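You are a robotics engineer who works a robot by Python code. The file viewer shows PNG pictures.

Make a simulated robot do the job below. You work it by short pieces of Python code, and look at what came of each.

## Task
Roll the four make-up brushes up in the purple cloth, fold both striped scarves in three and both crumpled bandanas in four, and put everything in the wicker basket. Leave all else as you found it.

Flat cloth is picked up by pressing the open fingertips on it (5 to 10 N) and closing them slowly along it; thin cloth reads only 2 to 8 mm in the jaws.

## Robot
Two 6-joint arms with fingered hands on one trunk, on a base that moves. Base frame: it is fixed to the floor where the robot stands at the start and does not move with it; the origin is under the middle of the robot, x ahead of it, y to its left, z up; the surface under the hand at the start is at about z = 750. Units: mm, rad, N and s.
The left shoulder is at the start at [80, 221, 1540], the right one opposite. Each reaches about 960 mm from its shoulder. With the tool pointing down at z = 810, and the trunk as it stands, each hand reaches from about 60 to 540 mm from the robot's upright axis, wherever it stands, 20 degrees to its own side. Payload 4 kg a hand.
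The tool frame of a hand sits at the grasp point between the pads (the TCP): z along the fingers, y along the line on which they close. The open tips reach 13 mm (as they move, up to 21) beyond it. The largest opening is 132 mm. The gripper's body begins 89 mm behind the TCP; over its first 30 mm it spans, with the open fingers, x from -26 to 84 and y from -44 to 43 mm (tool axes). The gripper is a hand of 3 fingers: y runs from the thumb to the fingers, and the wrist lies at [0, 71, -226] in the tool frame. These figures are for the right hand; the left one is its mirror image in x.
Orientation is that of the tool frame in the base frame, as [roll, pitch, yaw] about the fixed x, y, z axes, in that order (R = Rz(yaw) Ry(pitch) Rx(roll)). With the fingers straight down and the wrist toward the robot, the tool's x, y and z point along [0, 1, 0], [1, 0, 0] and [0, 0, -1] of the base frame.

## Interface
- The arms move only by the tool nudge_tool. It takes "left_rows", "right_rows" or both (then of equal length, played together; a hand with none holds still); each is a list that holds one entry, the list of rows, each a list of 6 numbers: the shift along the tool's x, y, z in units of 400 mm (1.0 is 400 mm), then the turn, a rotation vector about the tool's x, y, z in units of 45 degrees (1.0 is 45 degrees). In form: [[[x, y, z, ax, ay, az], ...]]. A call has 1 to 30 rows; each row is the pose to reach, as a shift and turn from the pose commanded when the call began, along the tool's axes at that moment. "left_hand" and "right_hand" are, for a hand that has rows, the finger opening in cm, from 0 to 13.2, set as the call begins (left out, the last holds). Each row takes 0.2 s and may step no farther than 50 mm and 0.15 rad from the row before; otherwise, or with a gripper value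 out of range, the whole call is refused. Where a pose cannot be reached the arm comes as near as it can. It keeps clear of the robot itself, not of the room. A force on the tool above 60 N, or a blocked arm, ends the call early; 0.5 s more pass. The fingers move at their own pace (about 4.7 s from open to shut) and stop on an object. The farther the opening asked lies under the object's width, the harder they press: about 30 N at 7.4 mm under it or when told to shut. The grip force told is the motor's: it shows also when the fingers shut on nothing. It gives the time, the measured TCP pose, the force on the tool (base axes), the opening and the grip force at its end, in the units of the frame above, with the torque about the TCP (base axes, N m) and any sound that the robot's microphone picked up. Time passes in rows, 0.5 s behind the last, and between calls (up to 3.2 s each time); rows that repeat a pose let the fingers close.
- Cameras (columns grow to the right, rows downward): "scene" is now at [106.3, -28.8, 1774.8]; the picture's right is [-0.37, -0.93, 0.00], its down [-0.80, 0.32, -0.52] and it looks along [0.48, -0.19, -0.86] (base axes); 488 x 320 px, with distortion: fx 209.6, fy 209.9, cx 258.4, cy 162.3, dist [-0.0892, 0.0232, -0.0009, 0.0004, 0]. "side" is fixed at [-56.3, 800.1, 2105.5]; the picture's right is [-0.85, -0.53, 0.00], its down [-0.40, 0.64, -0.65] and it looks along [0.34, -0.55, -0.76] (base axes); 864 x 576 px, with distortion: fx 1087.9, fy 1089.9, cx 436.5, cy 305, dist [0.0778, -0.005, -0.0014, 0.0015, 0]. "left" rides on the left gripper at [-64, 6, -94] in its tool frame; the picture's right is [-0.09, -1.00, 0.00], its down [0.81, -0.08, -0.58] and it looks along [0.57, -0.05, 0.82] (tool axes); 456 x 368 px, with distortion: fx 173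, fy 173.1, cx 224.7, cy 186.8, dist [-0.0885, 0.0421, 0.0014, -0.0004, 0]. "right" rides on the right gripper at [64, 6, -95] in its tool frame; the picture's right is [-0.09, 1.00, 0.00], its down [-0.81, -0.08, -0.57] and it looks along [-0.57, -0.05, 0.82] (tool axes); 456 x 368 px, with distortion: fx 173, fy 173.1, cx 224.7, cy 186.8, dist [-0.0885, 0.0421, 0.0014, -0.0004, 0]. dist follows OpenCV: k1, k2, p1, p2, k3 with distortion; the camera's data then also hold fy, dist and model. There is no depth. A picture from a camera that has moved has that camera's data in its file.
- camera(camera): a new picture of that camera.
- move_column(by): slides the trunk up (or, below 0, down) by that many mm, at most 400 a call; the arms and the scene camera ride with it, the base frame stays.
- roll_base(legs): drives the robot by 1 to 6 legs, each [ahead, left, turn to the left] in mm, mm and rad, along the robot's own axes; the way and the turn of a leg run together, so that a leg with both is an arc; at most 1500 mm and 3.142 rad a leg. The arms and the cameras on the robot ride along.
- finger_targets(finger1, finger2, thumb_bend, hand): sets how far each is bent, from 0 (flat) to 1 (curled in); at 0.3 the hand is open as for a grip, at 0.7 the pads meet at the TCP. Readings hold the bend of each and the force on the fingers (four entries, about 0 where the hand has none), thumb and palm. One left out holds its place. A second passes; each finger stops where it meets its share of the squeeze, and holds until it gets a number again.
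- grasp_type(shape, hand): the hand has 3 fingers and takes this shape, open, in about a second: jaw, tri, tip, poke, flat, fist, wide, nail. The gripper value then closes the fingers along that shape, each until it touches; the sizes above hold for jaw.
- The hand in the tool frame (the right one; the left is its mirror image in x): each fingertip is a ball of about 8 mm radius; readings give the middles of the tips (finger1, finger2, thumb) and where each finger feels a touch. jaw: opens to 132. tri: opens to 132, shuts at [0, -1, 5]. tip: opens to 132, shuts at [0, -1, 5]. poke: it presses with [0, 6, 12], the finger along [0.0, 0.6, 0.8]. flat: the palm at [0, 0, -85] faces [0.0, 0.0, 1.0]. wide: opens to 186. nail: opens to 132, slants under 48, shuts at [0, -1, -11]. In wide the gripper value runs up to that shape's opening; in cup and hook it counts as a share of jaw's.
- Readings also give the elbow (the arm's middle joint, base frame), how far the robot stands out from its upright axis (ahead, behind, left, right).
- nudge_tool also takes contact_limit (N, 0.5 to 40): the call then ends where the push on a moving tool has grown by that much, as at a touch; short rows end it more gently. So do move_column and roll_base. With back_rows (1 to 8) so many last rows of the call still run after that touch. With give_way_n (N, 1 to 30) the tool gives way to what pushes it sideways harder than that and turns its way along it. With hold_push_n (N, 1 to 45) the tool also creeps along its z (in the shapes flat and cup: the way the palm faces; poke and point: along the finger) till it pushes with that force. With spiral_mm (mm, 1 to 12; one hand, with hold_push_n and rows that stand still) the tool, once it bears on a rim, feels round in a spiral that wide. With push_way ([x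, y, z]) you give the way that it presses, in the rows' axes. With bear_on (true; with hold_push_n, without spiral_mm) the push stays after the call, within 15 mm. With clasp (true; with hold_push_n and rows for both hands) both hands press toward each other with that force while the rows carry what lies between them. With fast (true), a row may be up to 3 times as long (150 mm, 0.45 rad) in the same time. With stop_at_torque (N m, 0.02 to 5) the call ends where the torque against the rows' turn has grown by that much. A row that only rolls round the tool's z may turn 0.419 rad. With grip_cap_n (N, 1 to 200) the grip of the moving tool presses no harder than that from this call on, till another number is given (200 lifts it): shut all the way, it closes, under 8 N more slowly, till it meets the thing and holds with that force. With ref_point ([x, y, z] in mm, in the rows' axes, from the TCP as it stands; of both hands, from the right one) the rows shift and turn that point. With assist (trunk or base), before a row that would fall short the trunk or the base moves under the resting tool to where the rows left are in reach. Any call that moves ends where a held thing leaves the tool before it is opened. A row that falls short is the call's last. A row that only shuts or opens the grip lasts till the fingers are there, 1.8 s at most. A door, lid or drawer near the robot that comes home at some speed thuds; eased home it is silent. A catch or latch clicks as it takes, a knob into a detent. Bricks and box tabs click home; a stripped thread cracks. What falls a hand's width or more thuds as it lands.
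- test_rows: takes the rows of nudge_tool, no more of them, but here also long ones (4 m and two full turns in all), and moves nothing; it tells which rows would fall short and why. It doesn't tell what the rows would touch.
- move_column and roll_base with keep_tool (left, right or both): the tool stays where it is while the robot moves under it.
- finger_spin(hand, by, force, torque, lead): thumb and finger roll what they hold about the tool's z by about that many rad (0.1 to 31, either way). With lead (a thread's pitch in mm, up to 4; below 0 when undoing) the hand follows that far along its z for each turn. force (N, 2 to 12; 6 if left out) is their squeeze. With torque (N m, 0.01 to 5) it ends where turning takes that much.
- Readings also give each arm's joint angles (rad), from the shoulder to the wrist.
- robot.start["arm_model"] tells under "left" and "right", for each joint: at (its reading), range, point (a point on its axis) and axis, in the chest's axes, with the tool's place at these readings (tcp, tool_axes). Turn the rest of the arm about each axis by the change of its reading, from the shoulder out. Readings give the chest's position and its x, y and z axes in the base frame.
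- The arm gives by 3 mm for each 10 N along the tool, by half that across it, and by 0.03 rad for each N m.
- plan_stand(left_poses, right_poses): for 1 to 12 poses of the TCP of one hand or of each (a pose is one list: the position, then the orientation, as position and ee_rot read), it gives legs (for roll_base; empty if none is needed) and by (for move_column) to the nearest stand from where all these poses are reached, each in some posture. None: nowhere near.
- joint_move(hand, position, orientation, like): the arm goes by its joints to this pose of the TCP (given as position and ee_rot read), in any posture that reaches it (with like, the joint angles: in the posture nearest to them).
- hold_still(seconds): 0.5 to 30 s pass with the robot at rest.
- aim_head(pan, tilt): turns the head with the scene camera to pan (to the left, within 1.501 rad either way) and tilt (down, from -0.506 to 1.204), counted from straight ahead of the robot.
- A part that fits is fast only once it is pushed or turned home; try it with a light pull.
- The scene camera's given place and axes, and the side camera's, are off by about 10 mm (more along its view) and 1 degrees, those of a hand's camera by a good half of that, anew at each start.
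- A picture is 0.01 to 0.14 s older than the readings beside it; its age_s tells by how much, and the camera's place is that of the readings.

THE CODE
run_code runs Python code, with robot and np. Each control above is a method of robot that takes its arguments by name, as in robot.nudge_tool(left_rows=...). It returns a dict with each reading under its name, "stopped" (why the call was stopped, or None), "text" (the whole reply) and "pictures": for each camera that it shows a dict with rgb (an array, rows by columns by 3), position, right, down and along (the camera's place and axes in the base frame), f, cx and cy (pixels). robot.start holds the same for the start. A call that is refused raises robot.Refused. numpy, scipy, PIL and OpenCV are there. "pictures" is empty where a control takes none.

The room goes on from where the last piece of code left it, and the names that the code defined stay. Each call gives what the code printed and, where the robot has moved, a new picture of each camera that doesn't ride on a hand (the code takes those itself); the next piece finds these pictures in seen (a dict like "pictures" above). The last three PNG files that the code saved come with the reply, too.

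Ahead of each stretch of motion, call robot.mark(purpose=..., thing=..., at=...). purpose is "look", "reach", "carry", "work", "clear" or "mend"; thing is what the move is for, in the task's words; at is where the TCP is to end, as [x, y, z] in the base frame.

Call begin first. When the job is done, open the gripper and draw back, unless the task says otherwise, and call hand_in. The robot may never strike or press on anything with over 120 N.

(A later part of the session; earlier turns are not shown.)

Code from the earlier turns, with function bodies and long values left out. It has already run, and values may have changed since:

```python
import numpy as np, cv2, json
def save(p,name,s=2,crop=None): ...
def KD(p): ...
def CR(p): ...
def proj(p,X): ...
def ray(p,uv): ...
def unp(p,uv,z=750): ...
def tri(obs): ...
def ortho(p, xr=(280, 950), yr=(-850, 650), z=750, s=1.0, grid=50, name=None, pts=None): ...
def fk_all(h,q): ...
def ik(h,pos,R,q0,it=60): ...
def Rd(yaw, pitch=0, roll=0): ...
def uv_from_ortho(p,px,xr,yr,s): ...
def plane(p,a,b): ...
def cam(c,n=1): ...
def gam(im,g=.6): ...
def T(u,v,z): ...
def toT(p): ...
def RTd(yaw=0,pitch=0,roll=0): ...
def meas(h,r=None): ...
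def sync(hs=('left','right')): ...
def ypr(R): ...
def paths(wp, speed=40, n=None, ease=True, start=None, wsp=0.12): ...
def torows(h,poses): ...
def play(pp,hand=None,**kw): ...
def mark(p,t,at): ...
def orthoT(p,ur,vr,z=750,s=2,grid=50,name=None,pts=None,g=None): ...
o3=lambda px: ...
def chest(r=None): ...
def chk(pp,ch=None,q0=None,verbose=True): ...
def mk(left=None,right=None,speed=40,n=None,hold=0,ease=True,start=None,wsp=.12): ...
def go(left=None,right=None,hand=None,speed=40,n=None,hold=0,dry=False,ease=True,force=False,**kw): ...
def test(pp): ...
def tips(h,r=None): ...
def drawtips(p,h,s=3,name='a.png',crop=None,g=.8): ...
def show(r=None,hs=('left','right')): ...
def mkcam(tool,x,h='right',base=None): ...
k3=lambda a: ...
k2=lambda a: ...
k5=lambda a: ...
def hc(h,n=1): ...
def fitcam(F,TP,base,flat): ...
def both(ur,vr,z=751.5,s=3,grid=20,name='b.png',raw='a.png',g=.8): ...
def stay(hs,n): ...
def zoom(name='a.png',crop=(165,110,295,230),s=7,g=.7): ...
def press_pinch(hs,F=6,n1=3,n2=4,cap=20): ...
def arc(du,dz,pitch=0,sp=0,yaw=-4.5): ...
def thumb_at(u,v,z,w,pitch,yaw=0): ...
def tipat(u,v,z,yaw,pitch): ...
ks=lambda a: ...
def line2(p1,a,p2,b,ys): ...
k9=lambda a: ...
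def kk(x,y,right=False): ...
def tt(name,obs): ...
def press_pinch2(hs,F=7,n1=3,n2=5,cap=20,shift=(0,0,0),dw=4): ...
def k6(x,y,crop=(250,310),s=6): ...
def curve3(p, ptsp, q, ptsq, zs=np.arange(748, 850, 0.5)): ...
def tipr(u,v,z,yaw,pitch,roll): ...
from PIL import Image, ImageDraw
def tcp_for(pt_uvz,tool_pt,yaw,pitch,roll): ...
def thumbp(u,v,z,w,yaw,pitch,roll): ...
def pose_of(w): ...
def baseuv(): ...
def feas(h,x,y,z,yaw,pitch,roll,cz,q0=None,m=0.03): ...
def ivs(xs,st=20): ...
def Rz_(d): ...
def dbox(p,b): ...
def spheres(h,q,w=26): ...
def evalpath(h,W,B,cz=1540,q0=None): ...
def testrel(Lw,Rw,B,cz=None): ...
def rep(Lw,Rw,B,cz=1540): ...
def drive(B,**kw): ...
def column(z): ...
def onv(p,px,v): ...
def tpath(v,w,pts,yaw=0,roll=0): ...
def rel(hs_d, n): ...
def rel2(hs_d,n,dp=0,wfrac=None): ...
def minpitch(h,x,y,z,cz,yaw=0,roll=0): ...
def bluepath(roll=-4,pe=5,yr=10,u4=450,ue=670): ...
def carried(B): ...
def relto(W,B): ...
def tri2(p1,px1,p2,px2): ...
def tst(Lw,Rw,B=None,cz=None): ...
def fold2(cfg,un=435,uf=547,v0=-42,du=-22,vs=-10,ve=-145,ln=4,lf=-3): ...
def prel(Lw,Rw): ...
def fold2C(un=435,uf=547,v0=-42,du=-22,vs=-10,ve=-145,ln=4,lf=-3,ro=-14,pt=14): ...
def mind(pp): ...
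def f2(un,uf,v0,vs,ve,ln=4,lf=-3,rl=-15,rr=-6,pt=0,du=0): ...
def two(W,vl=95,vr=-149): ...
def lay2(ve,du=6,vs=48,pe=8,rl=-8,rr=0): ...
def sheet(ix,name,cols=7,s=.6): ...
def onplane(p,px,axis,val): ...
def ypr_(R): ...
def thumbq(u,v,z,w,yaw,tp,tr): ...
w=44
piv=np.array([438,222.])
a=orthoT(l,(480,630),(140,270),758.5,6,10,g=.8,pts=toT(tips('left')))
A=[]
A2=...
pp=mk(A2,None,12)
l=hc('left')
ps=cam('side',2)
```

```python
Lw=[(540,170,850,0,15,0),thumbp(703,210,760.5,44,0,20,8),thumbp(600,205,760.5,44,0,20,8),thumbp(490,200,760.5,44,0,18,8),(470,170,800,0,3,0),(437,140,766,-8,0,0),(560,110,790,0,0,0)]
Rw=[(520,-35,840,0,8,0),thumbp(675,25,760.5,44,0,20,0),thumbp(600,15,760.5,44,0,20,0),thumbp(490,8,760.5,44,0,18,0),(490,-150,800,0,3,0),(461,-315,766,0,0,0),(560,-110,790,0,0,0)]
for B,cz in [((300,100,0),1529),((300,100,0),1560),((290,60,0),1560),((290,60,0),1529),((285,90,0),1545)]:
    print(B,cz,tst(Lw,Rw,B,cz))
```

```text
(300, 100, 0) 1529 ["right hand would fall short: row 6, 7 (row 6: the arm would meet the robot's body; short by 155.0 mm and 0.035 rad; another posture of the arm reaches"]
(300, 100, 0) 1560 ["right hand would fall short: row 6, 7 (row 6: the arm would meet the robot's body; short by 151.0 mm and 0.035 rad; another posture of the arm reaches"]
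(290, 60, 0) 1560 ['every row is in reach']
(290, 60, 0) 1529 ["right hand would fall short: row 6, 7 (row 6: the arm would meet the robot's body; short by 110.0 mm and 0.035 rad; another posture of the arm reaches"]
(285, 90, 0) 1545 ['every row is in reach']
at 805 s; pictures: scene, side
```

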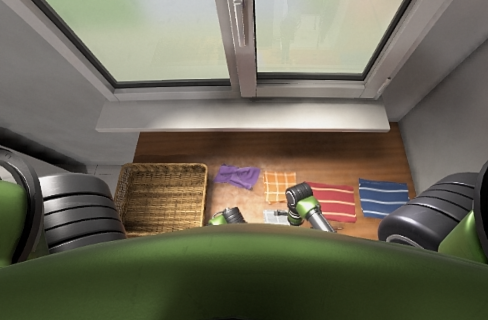

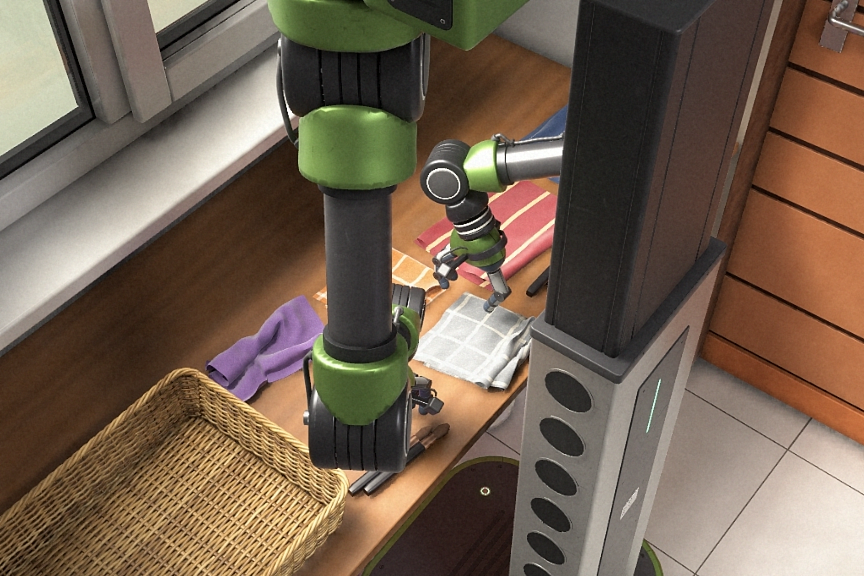

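```python
Lw2=Lw+[(700,190,767,0,2,0)];Rw2=Rw+[(700,0,767,0,2,0)]
for B,cz in [((285,90,0),1529),((280,85,0),1529),((275,90,0),1529),((285,90,0),1545),((288,90,0),1555)]:
    print(B,cz,tst(Lw2,Rw2,B,cz))
```

```text
(285, 90, 0) 1529 ["right hand would fall short: row 6, 7 (row 6: the arm would meet the robot's body; short by 136.0 mm and 0.035 rad; another posture of the arm reaches"]
(280, 85, 0) 1529 ['every row is in reach']
(275, 90, 0) 1529 ['every row is in reach']
(285, 90, 0) 1545 ['every row is in reach']
(288, 90, 0) 1555 ['every row is in reach']
at 805 s; pictures: scene, side
```

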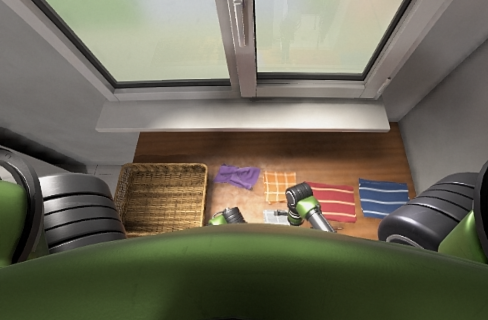

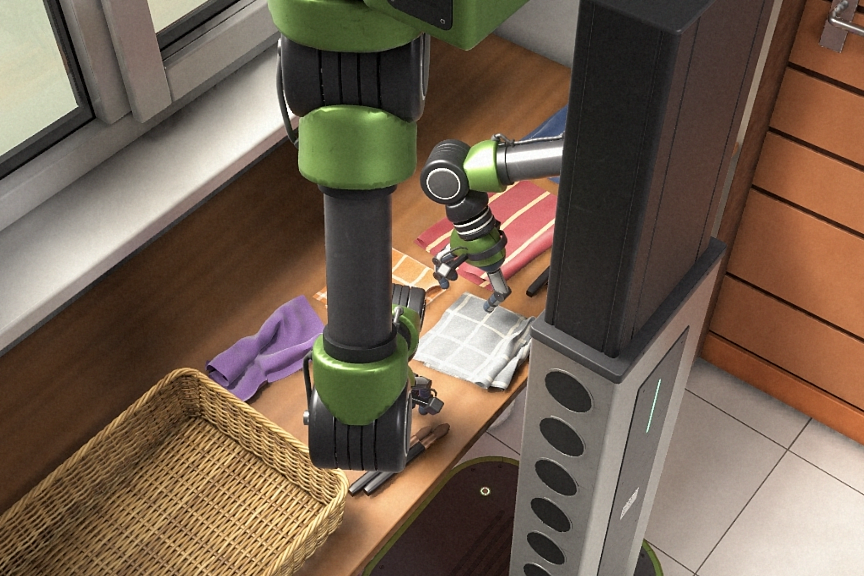

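```python
mark('reach','purple cloth',(660,190,830))
Lw=[(475,88,788,-78,0,-13),(570,86,820,-40,10,-6),(700,85,835,0,18,4)]
Rw=[(530,-150,812,0,9,0),(600,-140,822,0,13,0),(700,-115,830,0,18,0)]
pp=mk(Lw,Rw,40);test(pp);print(mind(pp));print(tst(Lw,Rw))
```

```text
test 15 rows: ['every row is in reach']
[109 103  99  96  94  93  93  93  85  73  61  49  38  29  26]
['every row is in reach']
at 805 s; pictures: scene, side
```

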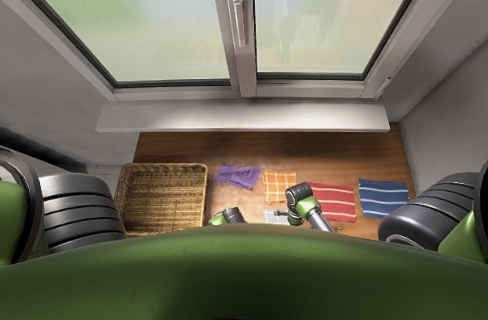

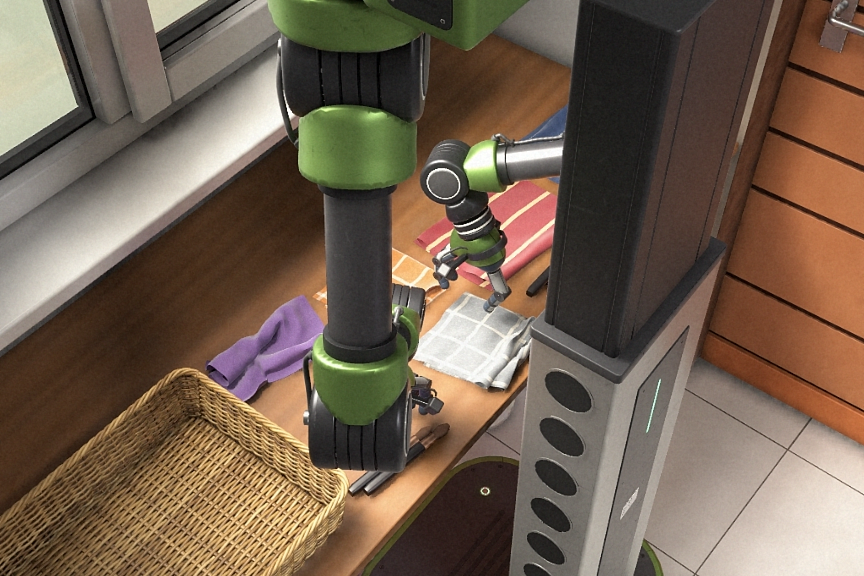

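```python
play(pp,hand={'right':44})
drive((276,85,0.2))
show()
both((600,820),((60,260),(-60,140)),756,4,20,g=.7)
ps=cam('side',2);pc=cam('scene',2)
```

```text
t 810.6 stop  base [275.  88.] -0.2 chest z 1528.7
  left uvz [658.6 184.3 834.8] ypr [-0.1 17.9  4. ] F [-0.9 -0.6  1.1] w 42.6 g 0.1 ff [0.0, 0.0, 0.0, 0.0, 0.1, 0.0] q [-0.43 -0.11  1.56  0.1  -1.82  0.45]
  right uvz [660.  -16.2 827.4] ypr [-0.  18.  -0.1] F [0.2 0.1 1.4] w 44.3 g 0.1 ff [0.0, 0.0, 0.0, 0.1, 0.0, 0.0] q [-0.38 -0.12  1.55  0.14 -1.78  0.39]
  extra {'stops so far': 1}
at 811 s; pictures: scene, side, a.png, b.png
```

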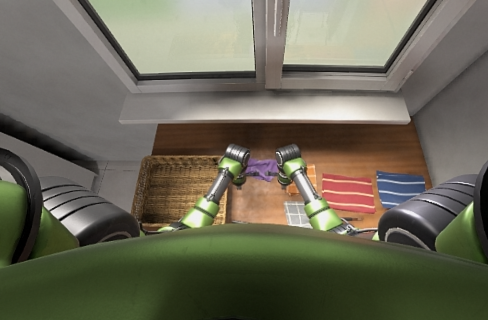

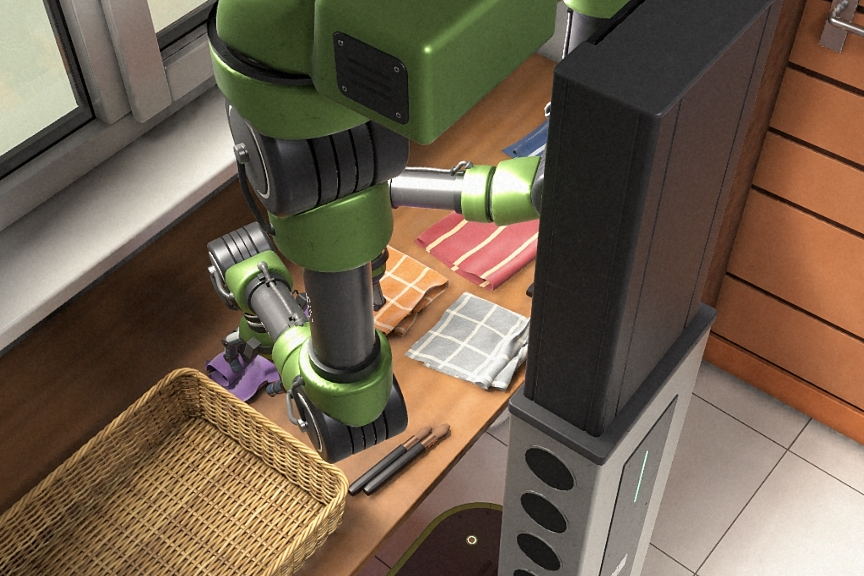

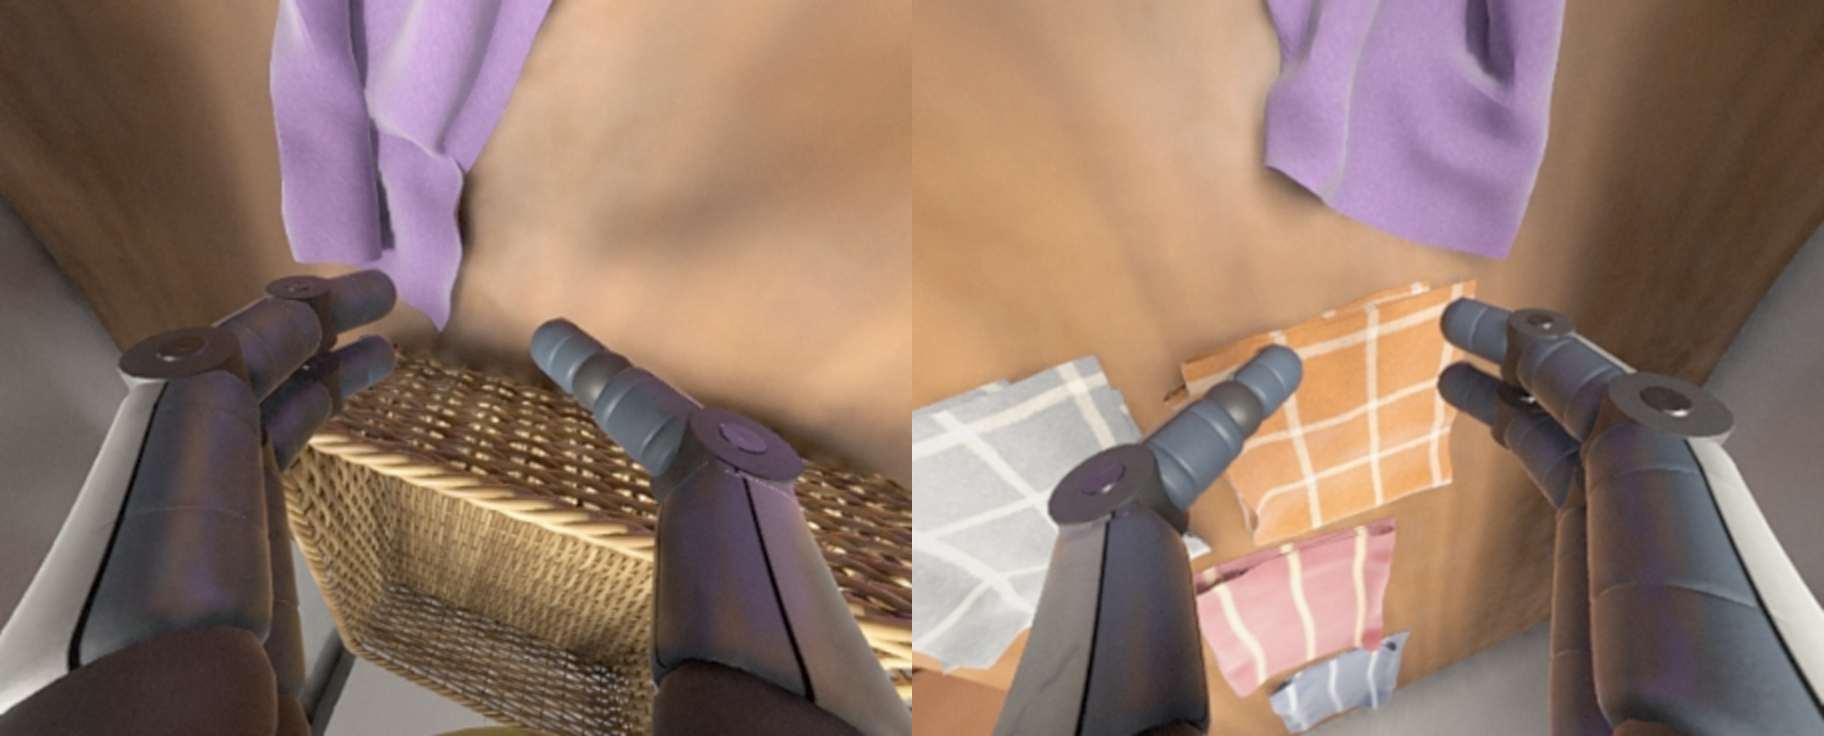

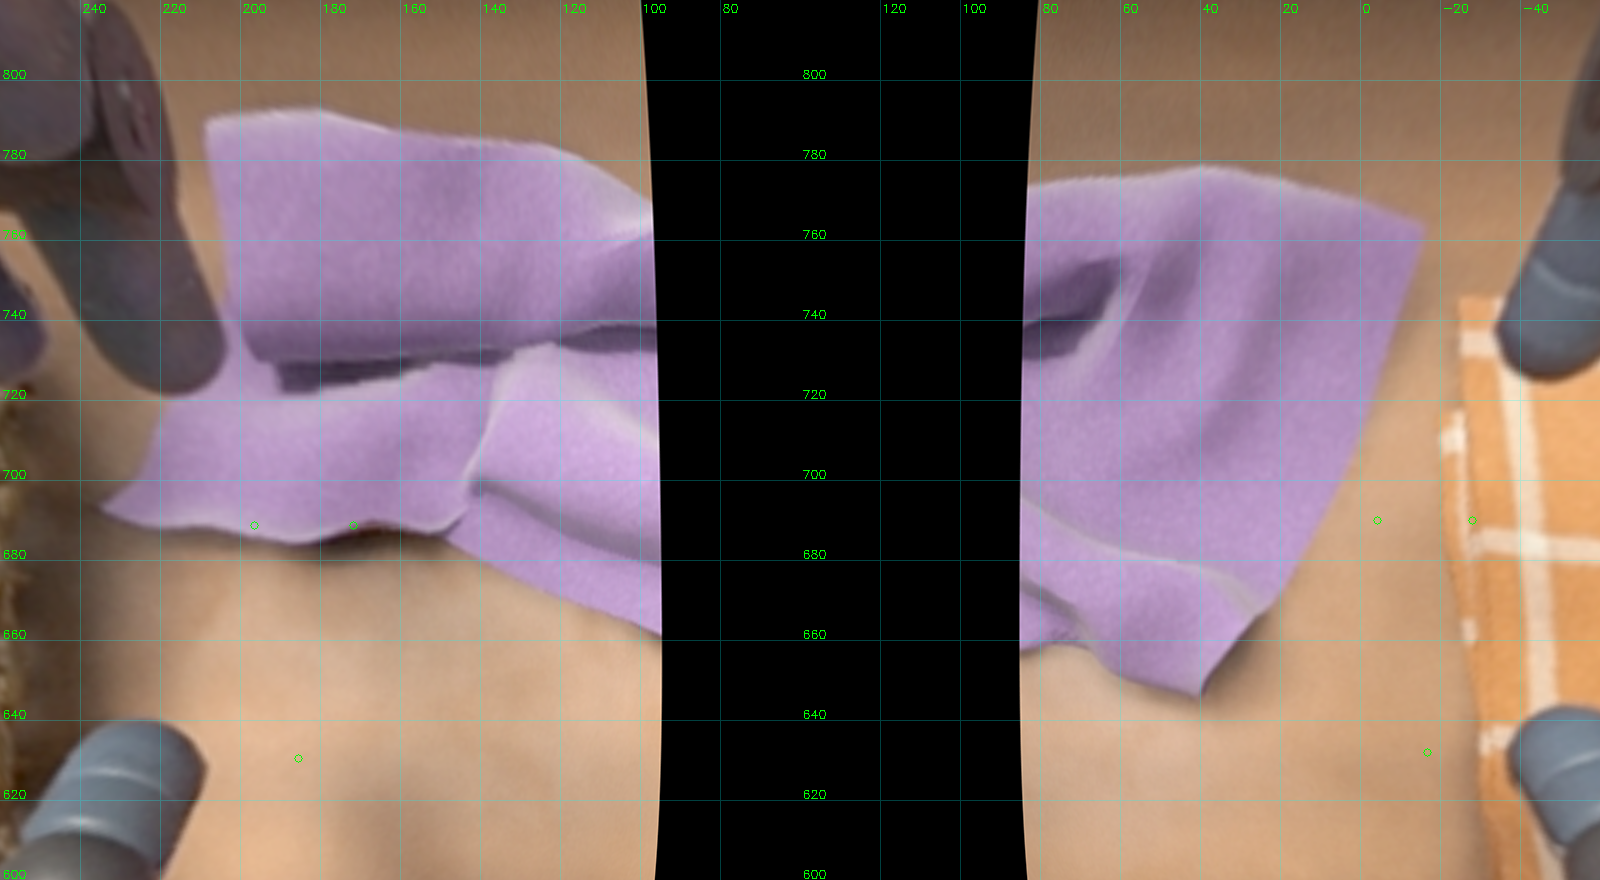

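```python
wl,wr=43,44
Lw=[thumbp(700,211,785,wl,0,25,6),thumbp(703,212,759.8,wl,0,25,6)]
Rw=[thumbp(654,40,785,wr,0,24,14),thumbp(658,43,759.8,wr,0,24,14)]
LD=[thumbp(660,205,759.8,wl,0,25,5),thumbp(600,195,759.8,wl,0,23,3),thumbp(495,188,759.8,wl,0,18,2)]
RD=[thumbp(635,27,759.8,wr,0,24,12),thumbp(595,9,759.8,wr,0,23,8),thumbp(495,0,759.8,wr,0,18,6)]
pp=mk(Lw+LD,Rw+RD,25);test(pp);print(mind(pp));print(tst(Lw+LD,Rw+RD))
```

```text
test 14 rows: ['every row is in reach']
[24 25 32 37 35 32 30 30 29 29 29 29 29 28]
['every row is in reach']
at 811 s; pictures: scene, side
```

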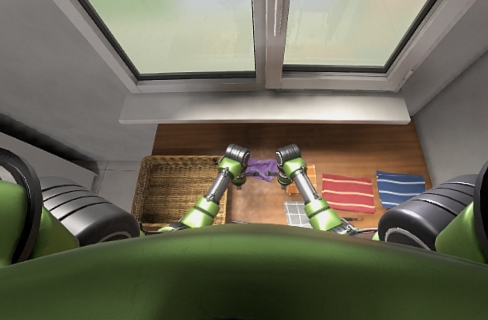

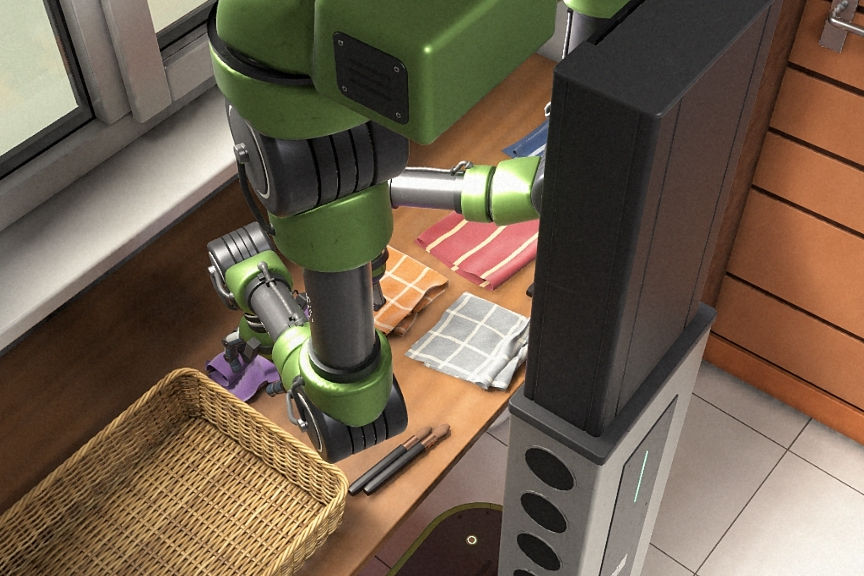

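```python
mark('reach','purple cloth',Lw[1][:3])
pp=mk(Lw,Rw,20);play(pp)
show();print(np.round(toT(tips('left')),1),np.round(toT(tips('right')),1))
both((600,820),((100,260),(-40,120)),754,4,20,g=.7)
```

```text
t 812.6 stop  base [275.  88.] -0.2 chest z 1528.8
  left uvz [727.6 211.  777.4] ypr [-0.  25.   5.7] F [-1.8  0.4  4.3] w 42.2 g 0.0 ff [0.0, 0.0, 0.0, 0.0, 0.5, 0.0] q [-0.34  0.03  1.22 -0.01 -1.53  0.35]
  right uvz [683.   40.3 776.7] ypr [ 0.3 23.9 13.9] F [-0.1 -0.5  2.5] w 43.9 g 0.0 ff [0.0, 0.1, 0.1, 0.0, 0.8, 0.0] q [-0.38 -0.07  1.31  0.32 -1.43  0.27]
  extra {'left_touch': [None, None, [-4.1, -31.9, 14.2]], 'right_touch': [None, None, [-4.7, -32.8, 13.9]], 'stops so far': 1}
[[757.1 197.8 784. ]
 [757.  222.6 785.7]
 [701.9 212.7 760.5]] [[712.2  50.2 786.7]
 [712.2  27.2 780.9]
 [657.1  43.5 761.1]]
at 813 s; pictures: scene, side, a.png, b.png
```

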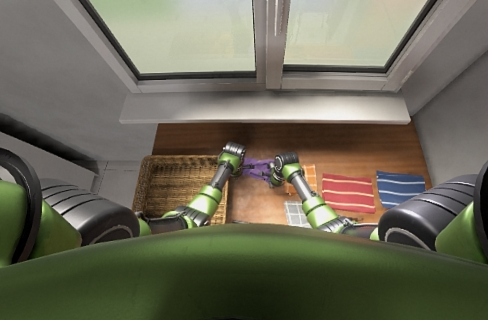

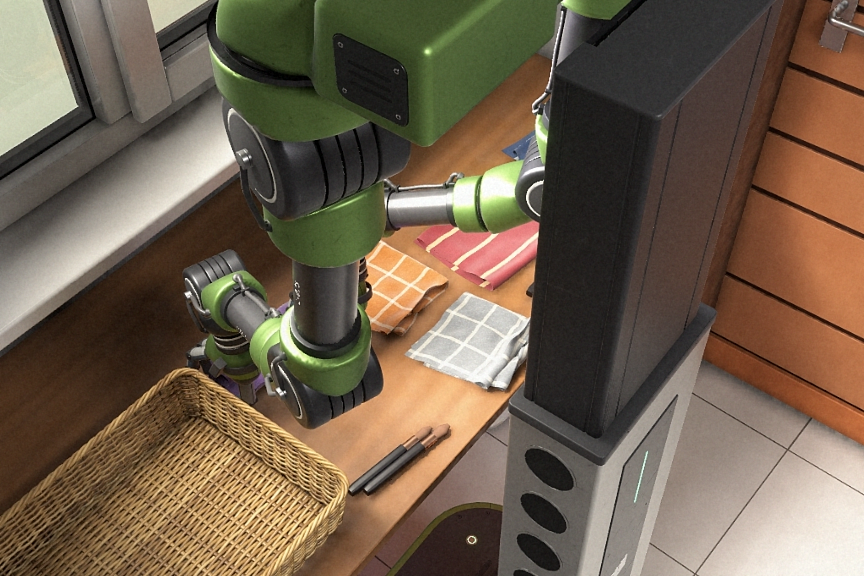

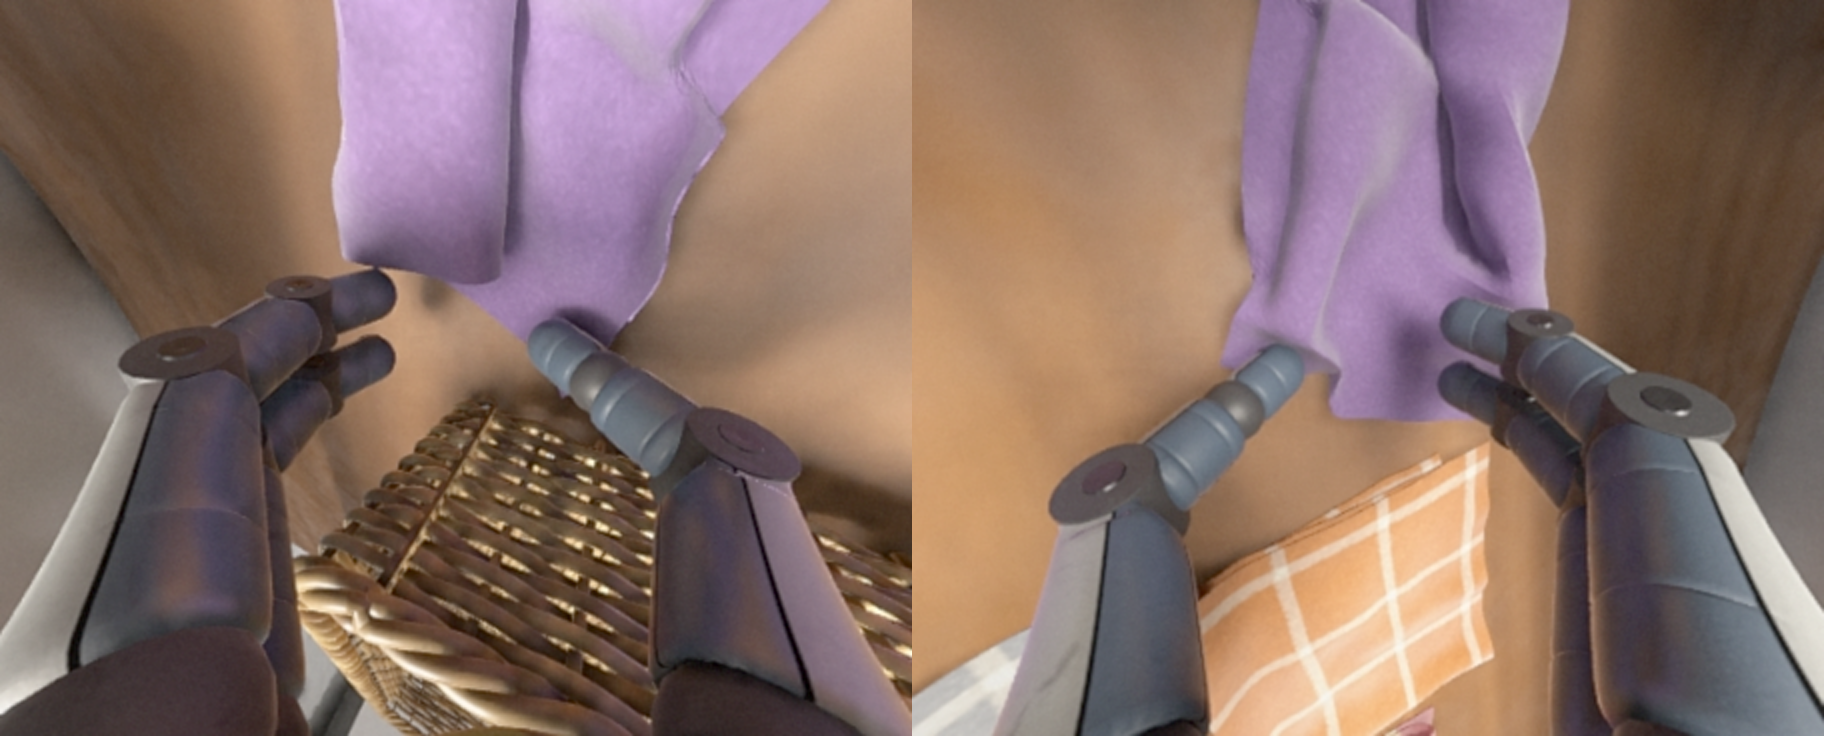

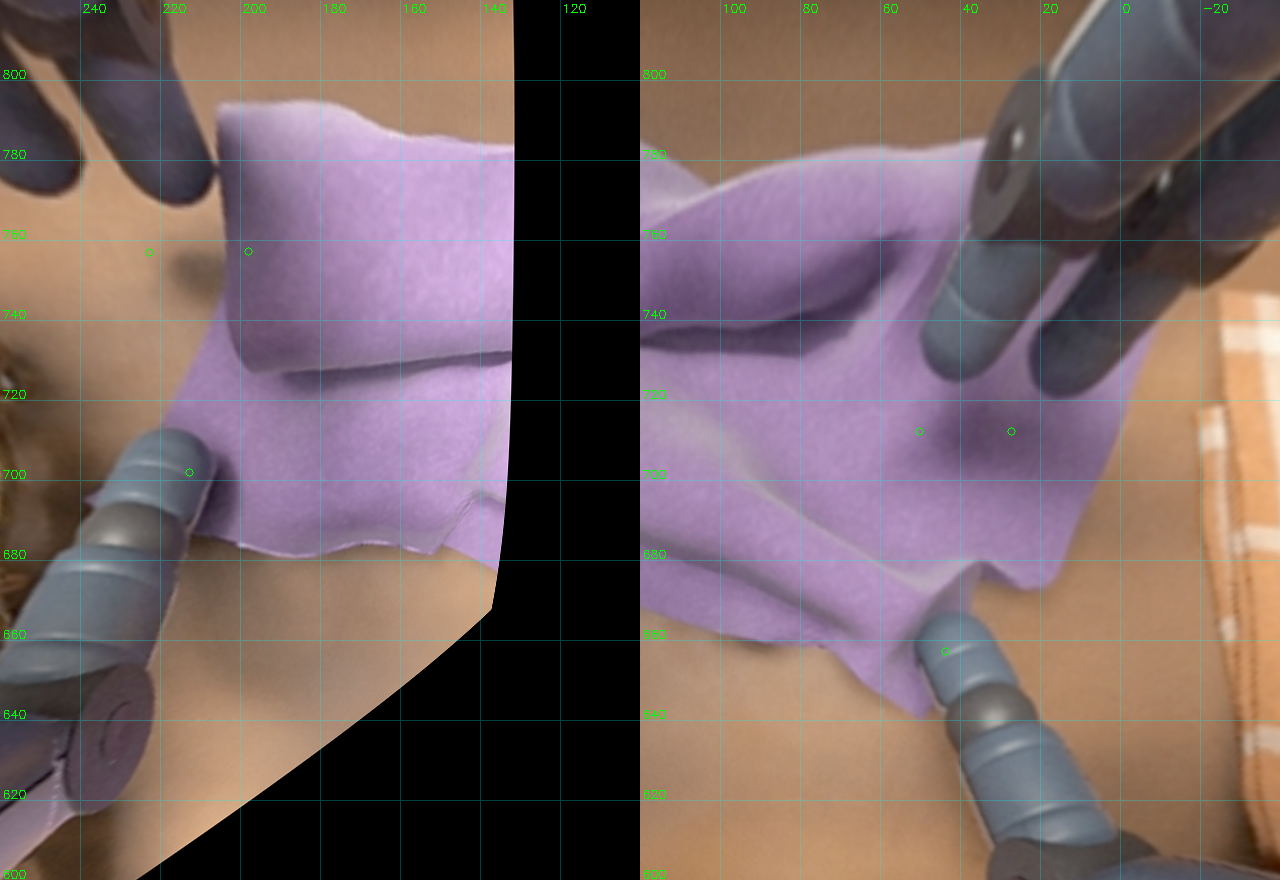

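```python
mark('mend','purple cloth',LD[1][:3])
LD=[thumbp(660,205,759.3,wl,0,25,5),thumbp(600,195,759.3,wl,0,23,3),thumbp(495,188,759.3,wl,0,18,2)]
RD=[thumbp(635,32,759.3,wr,0,24,12),thumbp(595,14,759.3,wr,0,23,8),thumbp(495,4,759.3,wr,0,18,6)]
pp=mk(LD[:2],RD[:2],14);play(pp)
show();print(np.round(toT(tips('left')),1),np.round(toT(tips('right')),1))
both((560,820),((80,260),(-60,120)),754,3.5,20,g=.7)
pc=cam('scene',2);save(pc,'c.png',8,(200,140,330,230))
```

```text
t 815.1 stop  base [275.  88.] -0.2 chest z 1528.8
  left uvz [626.4 194.9 777. ] ypr [-0.3 23.   3.1] F [ 0.4 -0.4  6.3] w 43.0 g 0.1 ff [0.0, 0.0, 0.0, 0.0, 0.5, 0.0] q [-0.47 -0.2   1.46  0.08 -1.55  0.45]
  right uvz [621.8  13.  776.7] ypr [-0.1 23.1  8. ] F [1.8 0.4 4.3] w 44.3 g 0.0 ff [0.1, 0.0, 0.0, 0.0, 2.5, 0.1] q [-0.44 -0.22  1.47  0.25 -1.46  0.37]
  extra {'left_touch': [None, None, [-5.3, -33.8, 14.6]], 'right_touch': [None, None, [-5.1, -34.1, 14.5]], 'stops so far': 1}
[[656.  181.9 783.2]
 [656.1 206.7 783.7]
 [599.6 195.9 761.5]] [[6.511e+02 2.360e+01 7.853e+02]
 [6.510e+02 2.000e-01 7.818e+02]
 [5.951e+02 1.480e+01 7.614e+02]]
at 815 s; pictures: scene, side, a.png, b.png, c.png
```

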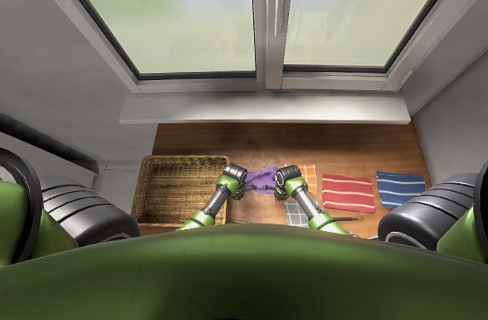

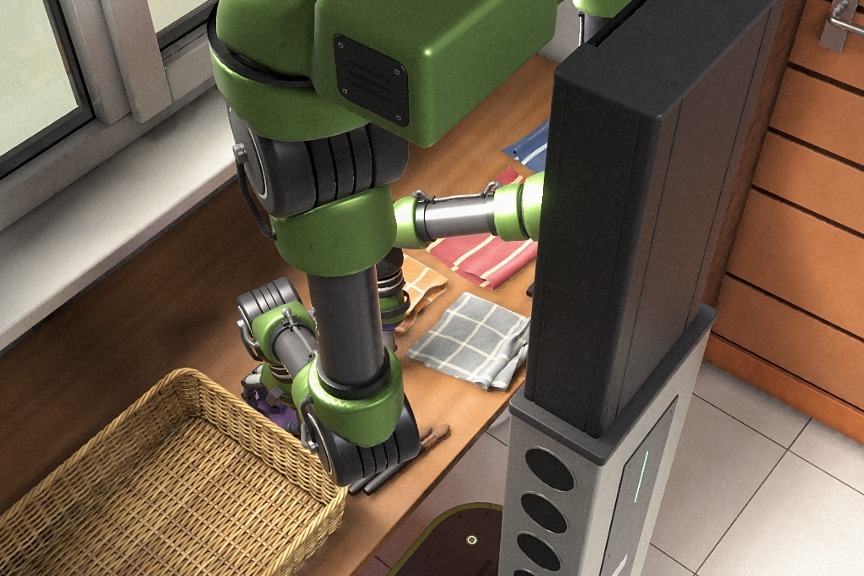

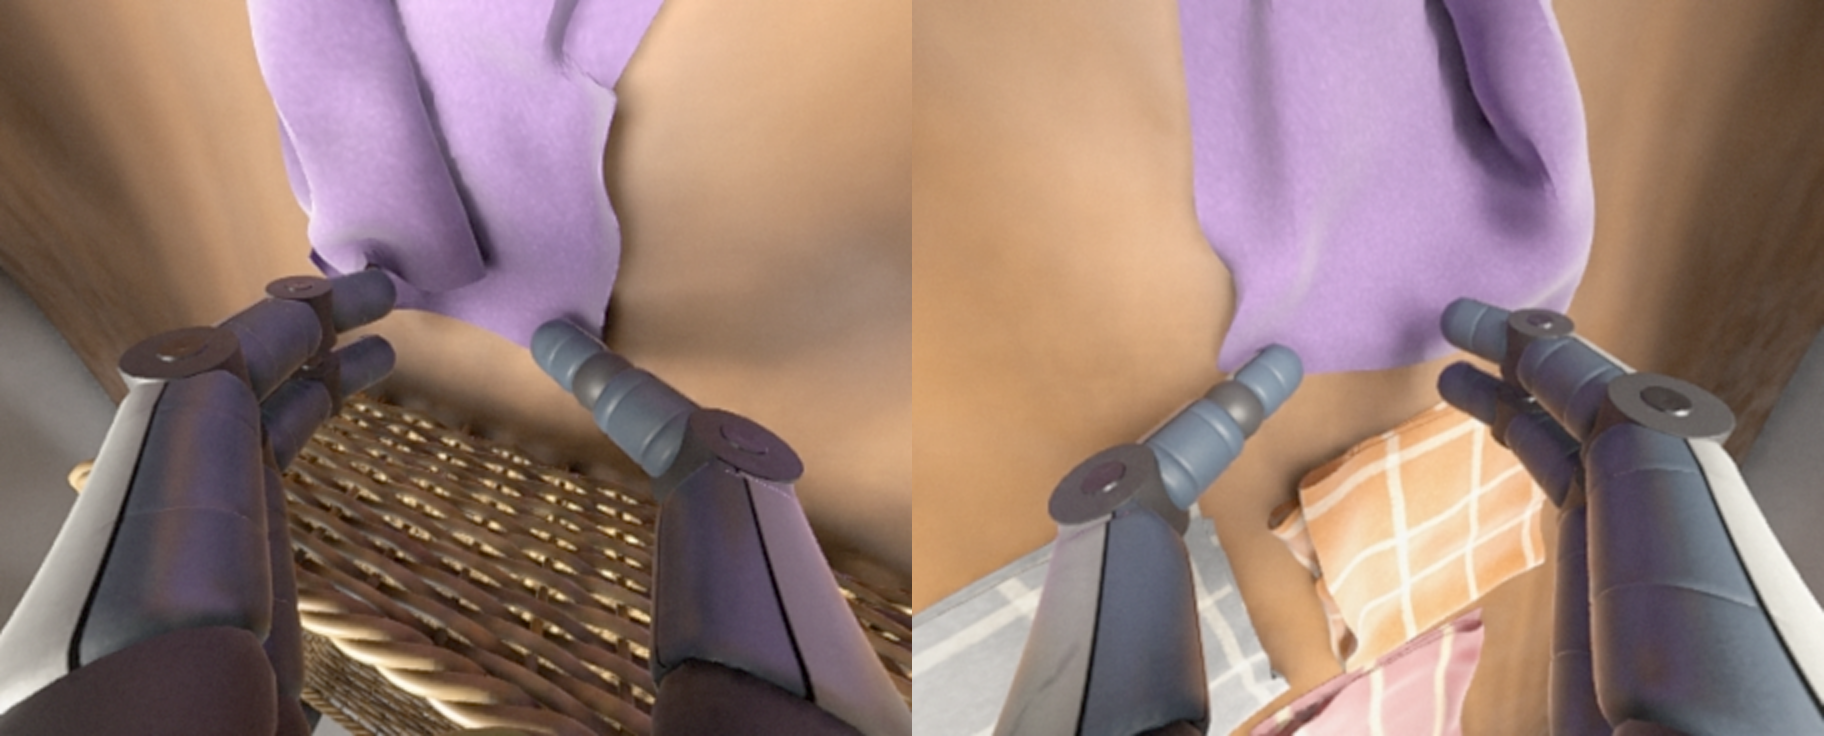

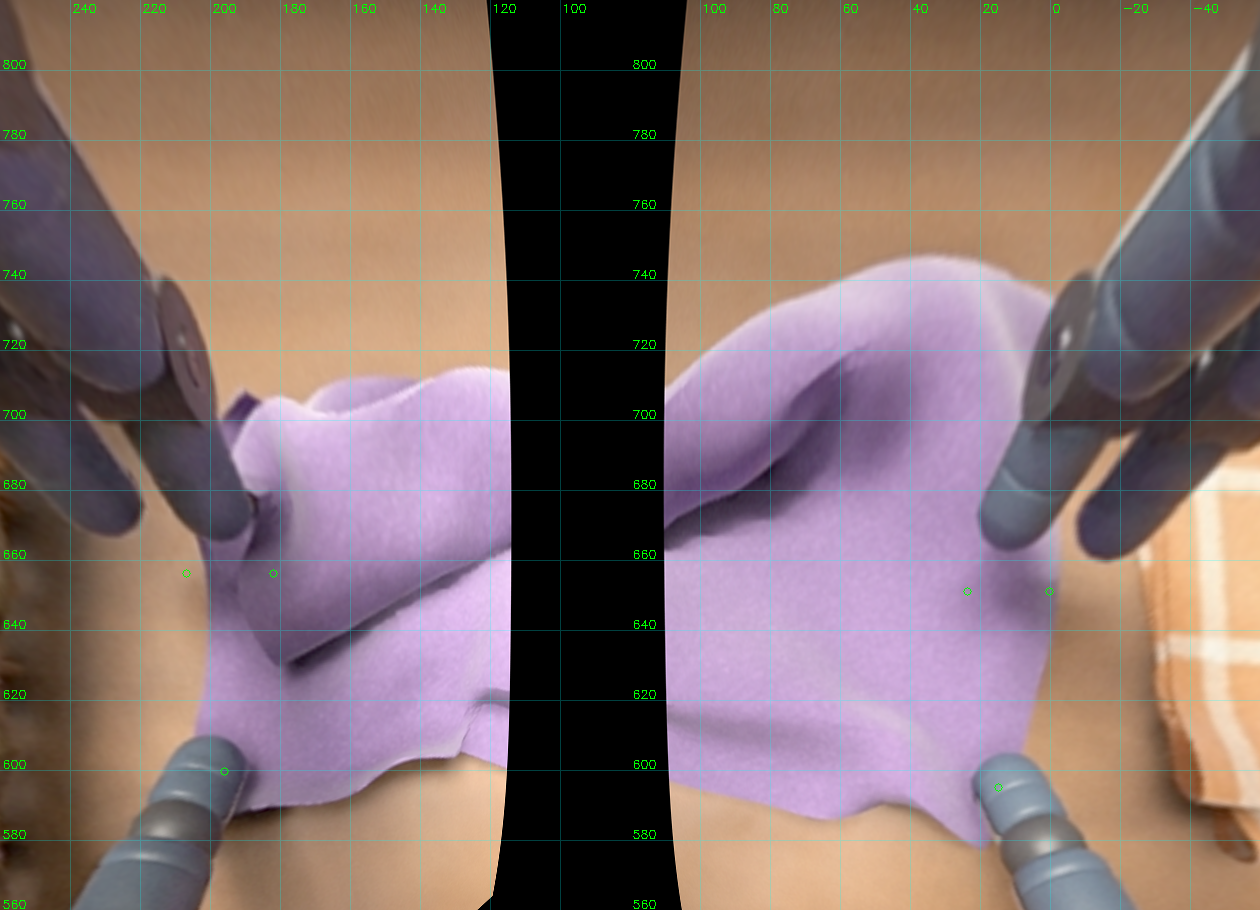

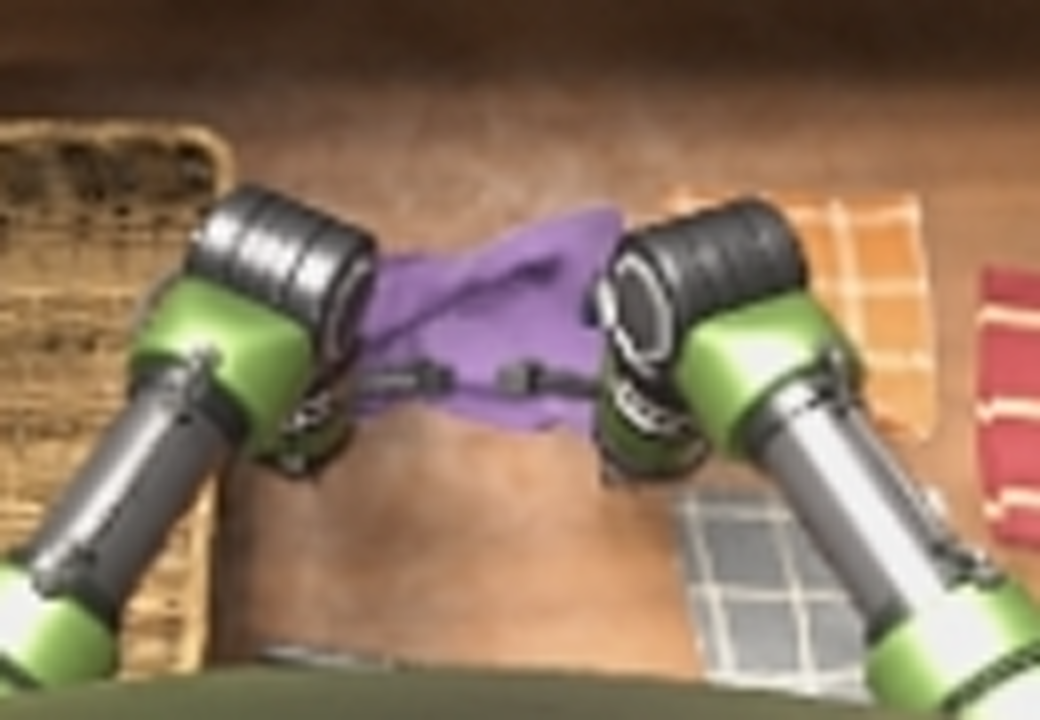

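```python
mark('mend','purple cloth',(660,195,766))
Lw=[thumbp(600,195,759.5,wl,0,14,3),thumbp(600,195,759.5,wl,0,3,3)]
pp=mk(Lw,None,4,wsp=.06);print(len(pp['left']));test(pp)
play(pp,contact_limit=6)
show(hs=['left']);print(np.round(toT(tips('left')),1))
l=hc('left');save(gam(l['rgb'],.7),'c.png',2)
```

```text
8
test 8 rows: ['every row is in reach']
t 817.3 stop  base [275.  88.] -0.2 chest z 1528.7
  left uvz [629.5 195.  766.6] ypr [-0.1  2.9  2.9] F [-0.2 -0.7  1.8] w 44.3 g 0.1 ff [0.1, 0.0, 0.0, 0.0, 0.4, 0.0] q [-0.35  0.03  1.17  0.18 -1.82  0.36]
  extra {'left_touch': [None, None, [-5.1, -35.1, 15.1]], 'right_touch': [None, None, [-4.9, -34.1, 15.4]], 'stops so far': 1}
[[659.7 182.6 762.2]
 [659.4 207.4 762.7]
 [598.2 195.2 760.9]]
at 817 s; pictures: scene, side, c.png
```

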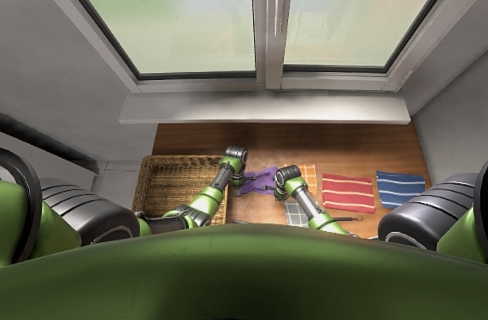

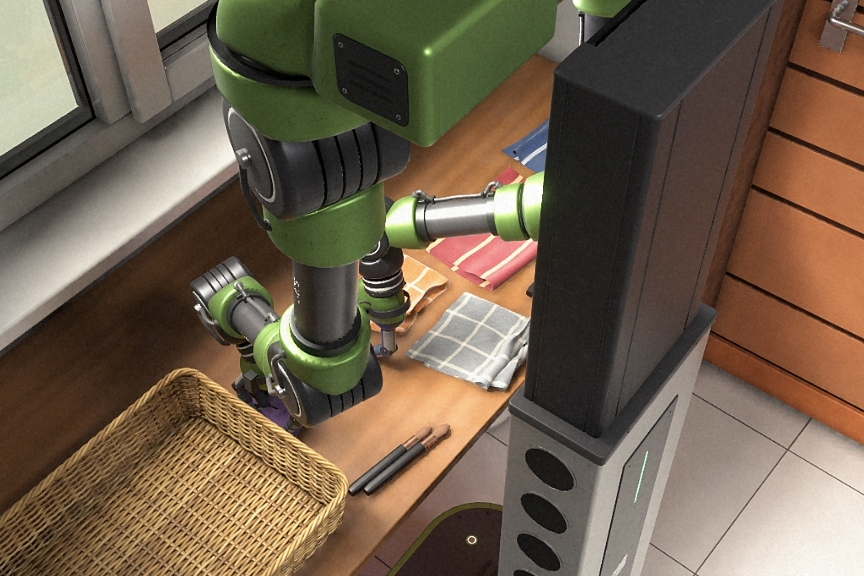

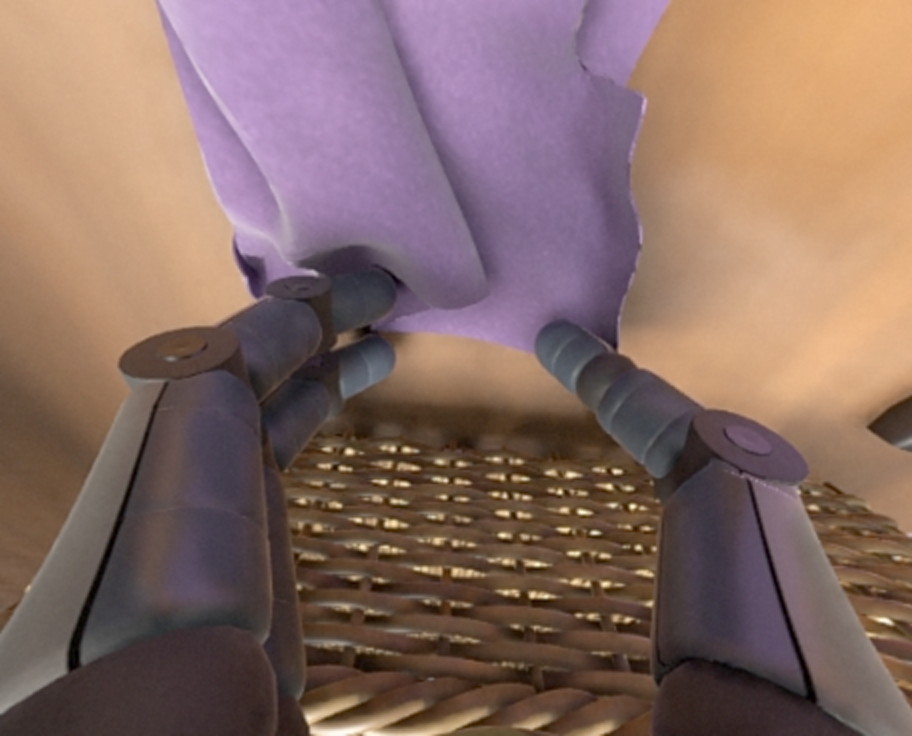

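```python
mark('mend','purple cloth',(662,197,765))
Ws=[thumbp(600,195,759.2,44+66*max(0,min(1,(k-0)/12)),1.5*k/12,1.3-0.6*k/12,3) for k in range(1,13)]
pp={'left':[pose_of(x) for x in Ws]}
play(pp,hand={'left':110})
show(hs=['left']);print(np.round(toT(tips('left')),1))
both((560,820),((80,260),(-60,120)),754,3.5,20,g=.7)
pc=cam('scene',2);save(pc,'c.png',8,(200,140,330,230))
```

```text
t 820.4 stop  base [275.  88.] -0.2 chest z 1528.7
  left uvz [663.2 197.1 764.8] ypr [1.3 0.7 2.8] F [-1.6 -0.3 -0.7] w 91.6 g 0.9 ff [0.1, 0.0, 0.1, 0.1, 0.0, 0.1] q [-0.31  0.16  1.    0.17 -1.82  0.33]
  extra {'right_touch': [None, None, [-5.0, -34.6, 14.1]], 'stops so far': 1}
[[716.7 186.3 759.8]
 [715.5 210.4 760.8]
 [606.2 195.8 760.6]]
at 820 s; pictures: scene, side, a.png, b.png, c.png
```

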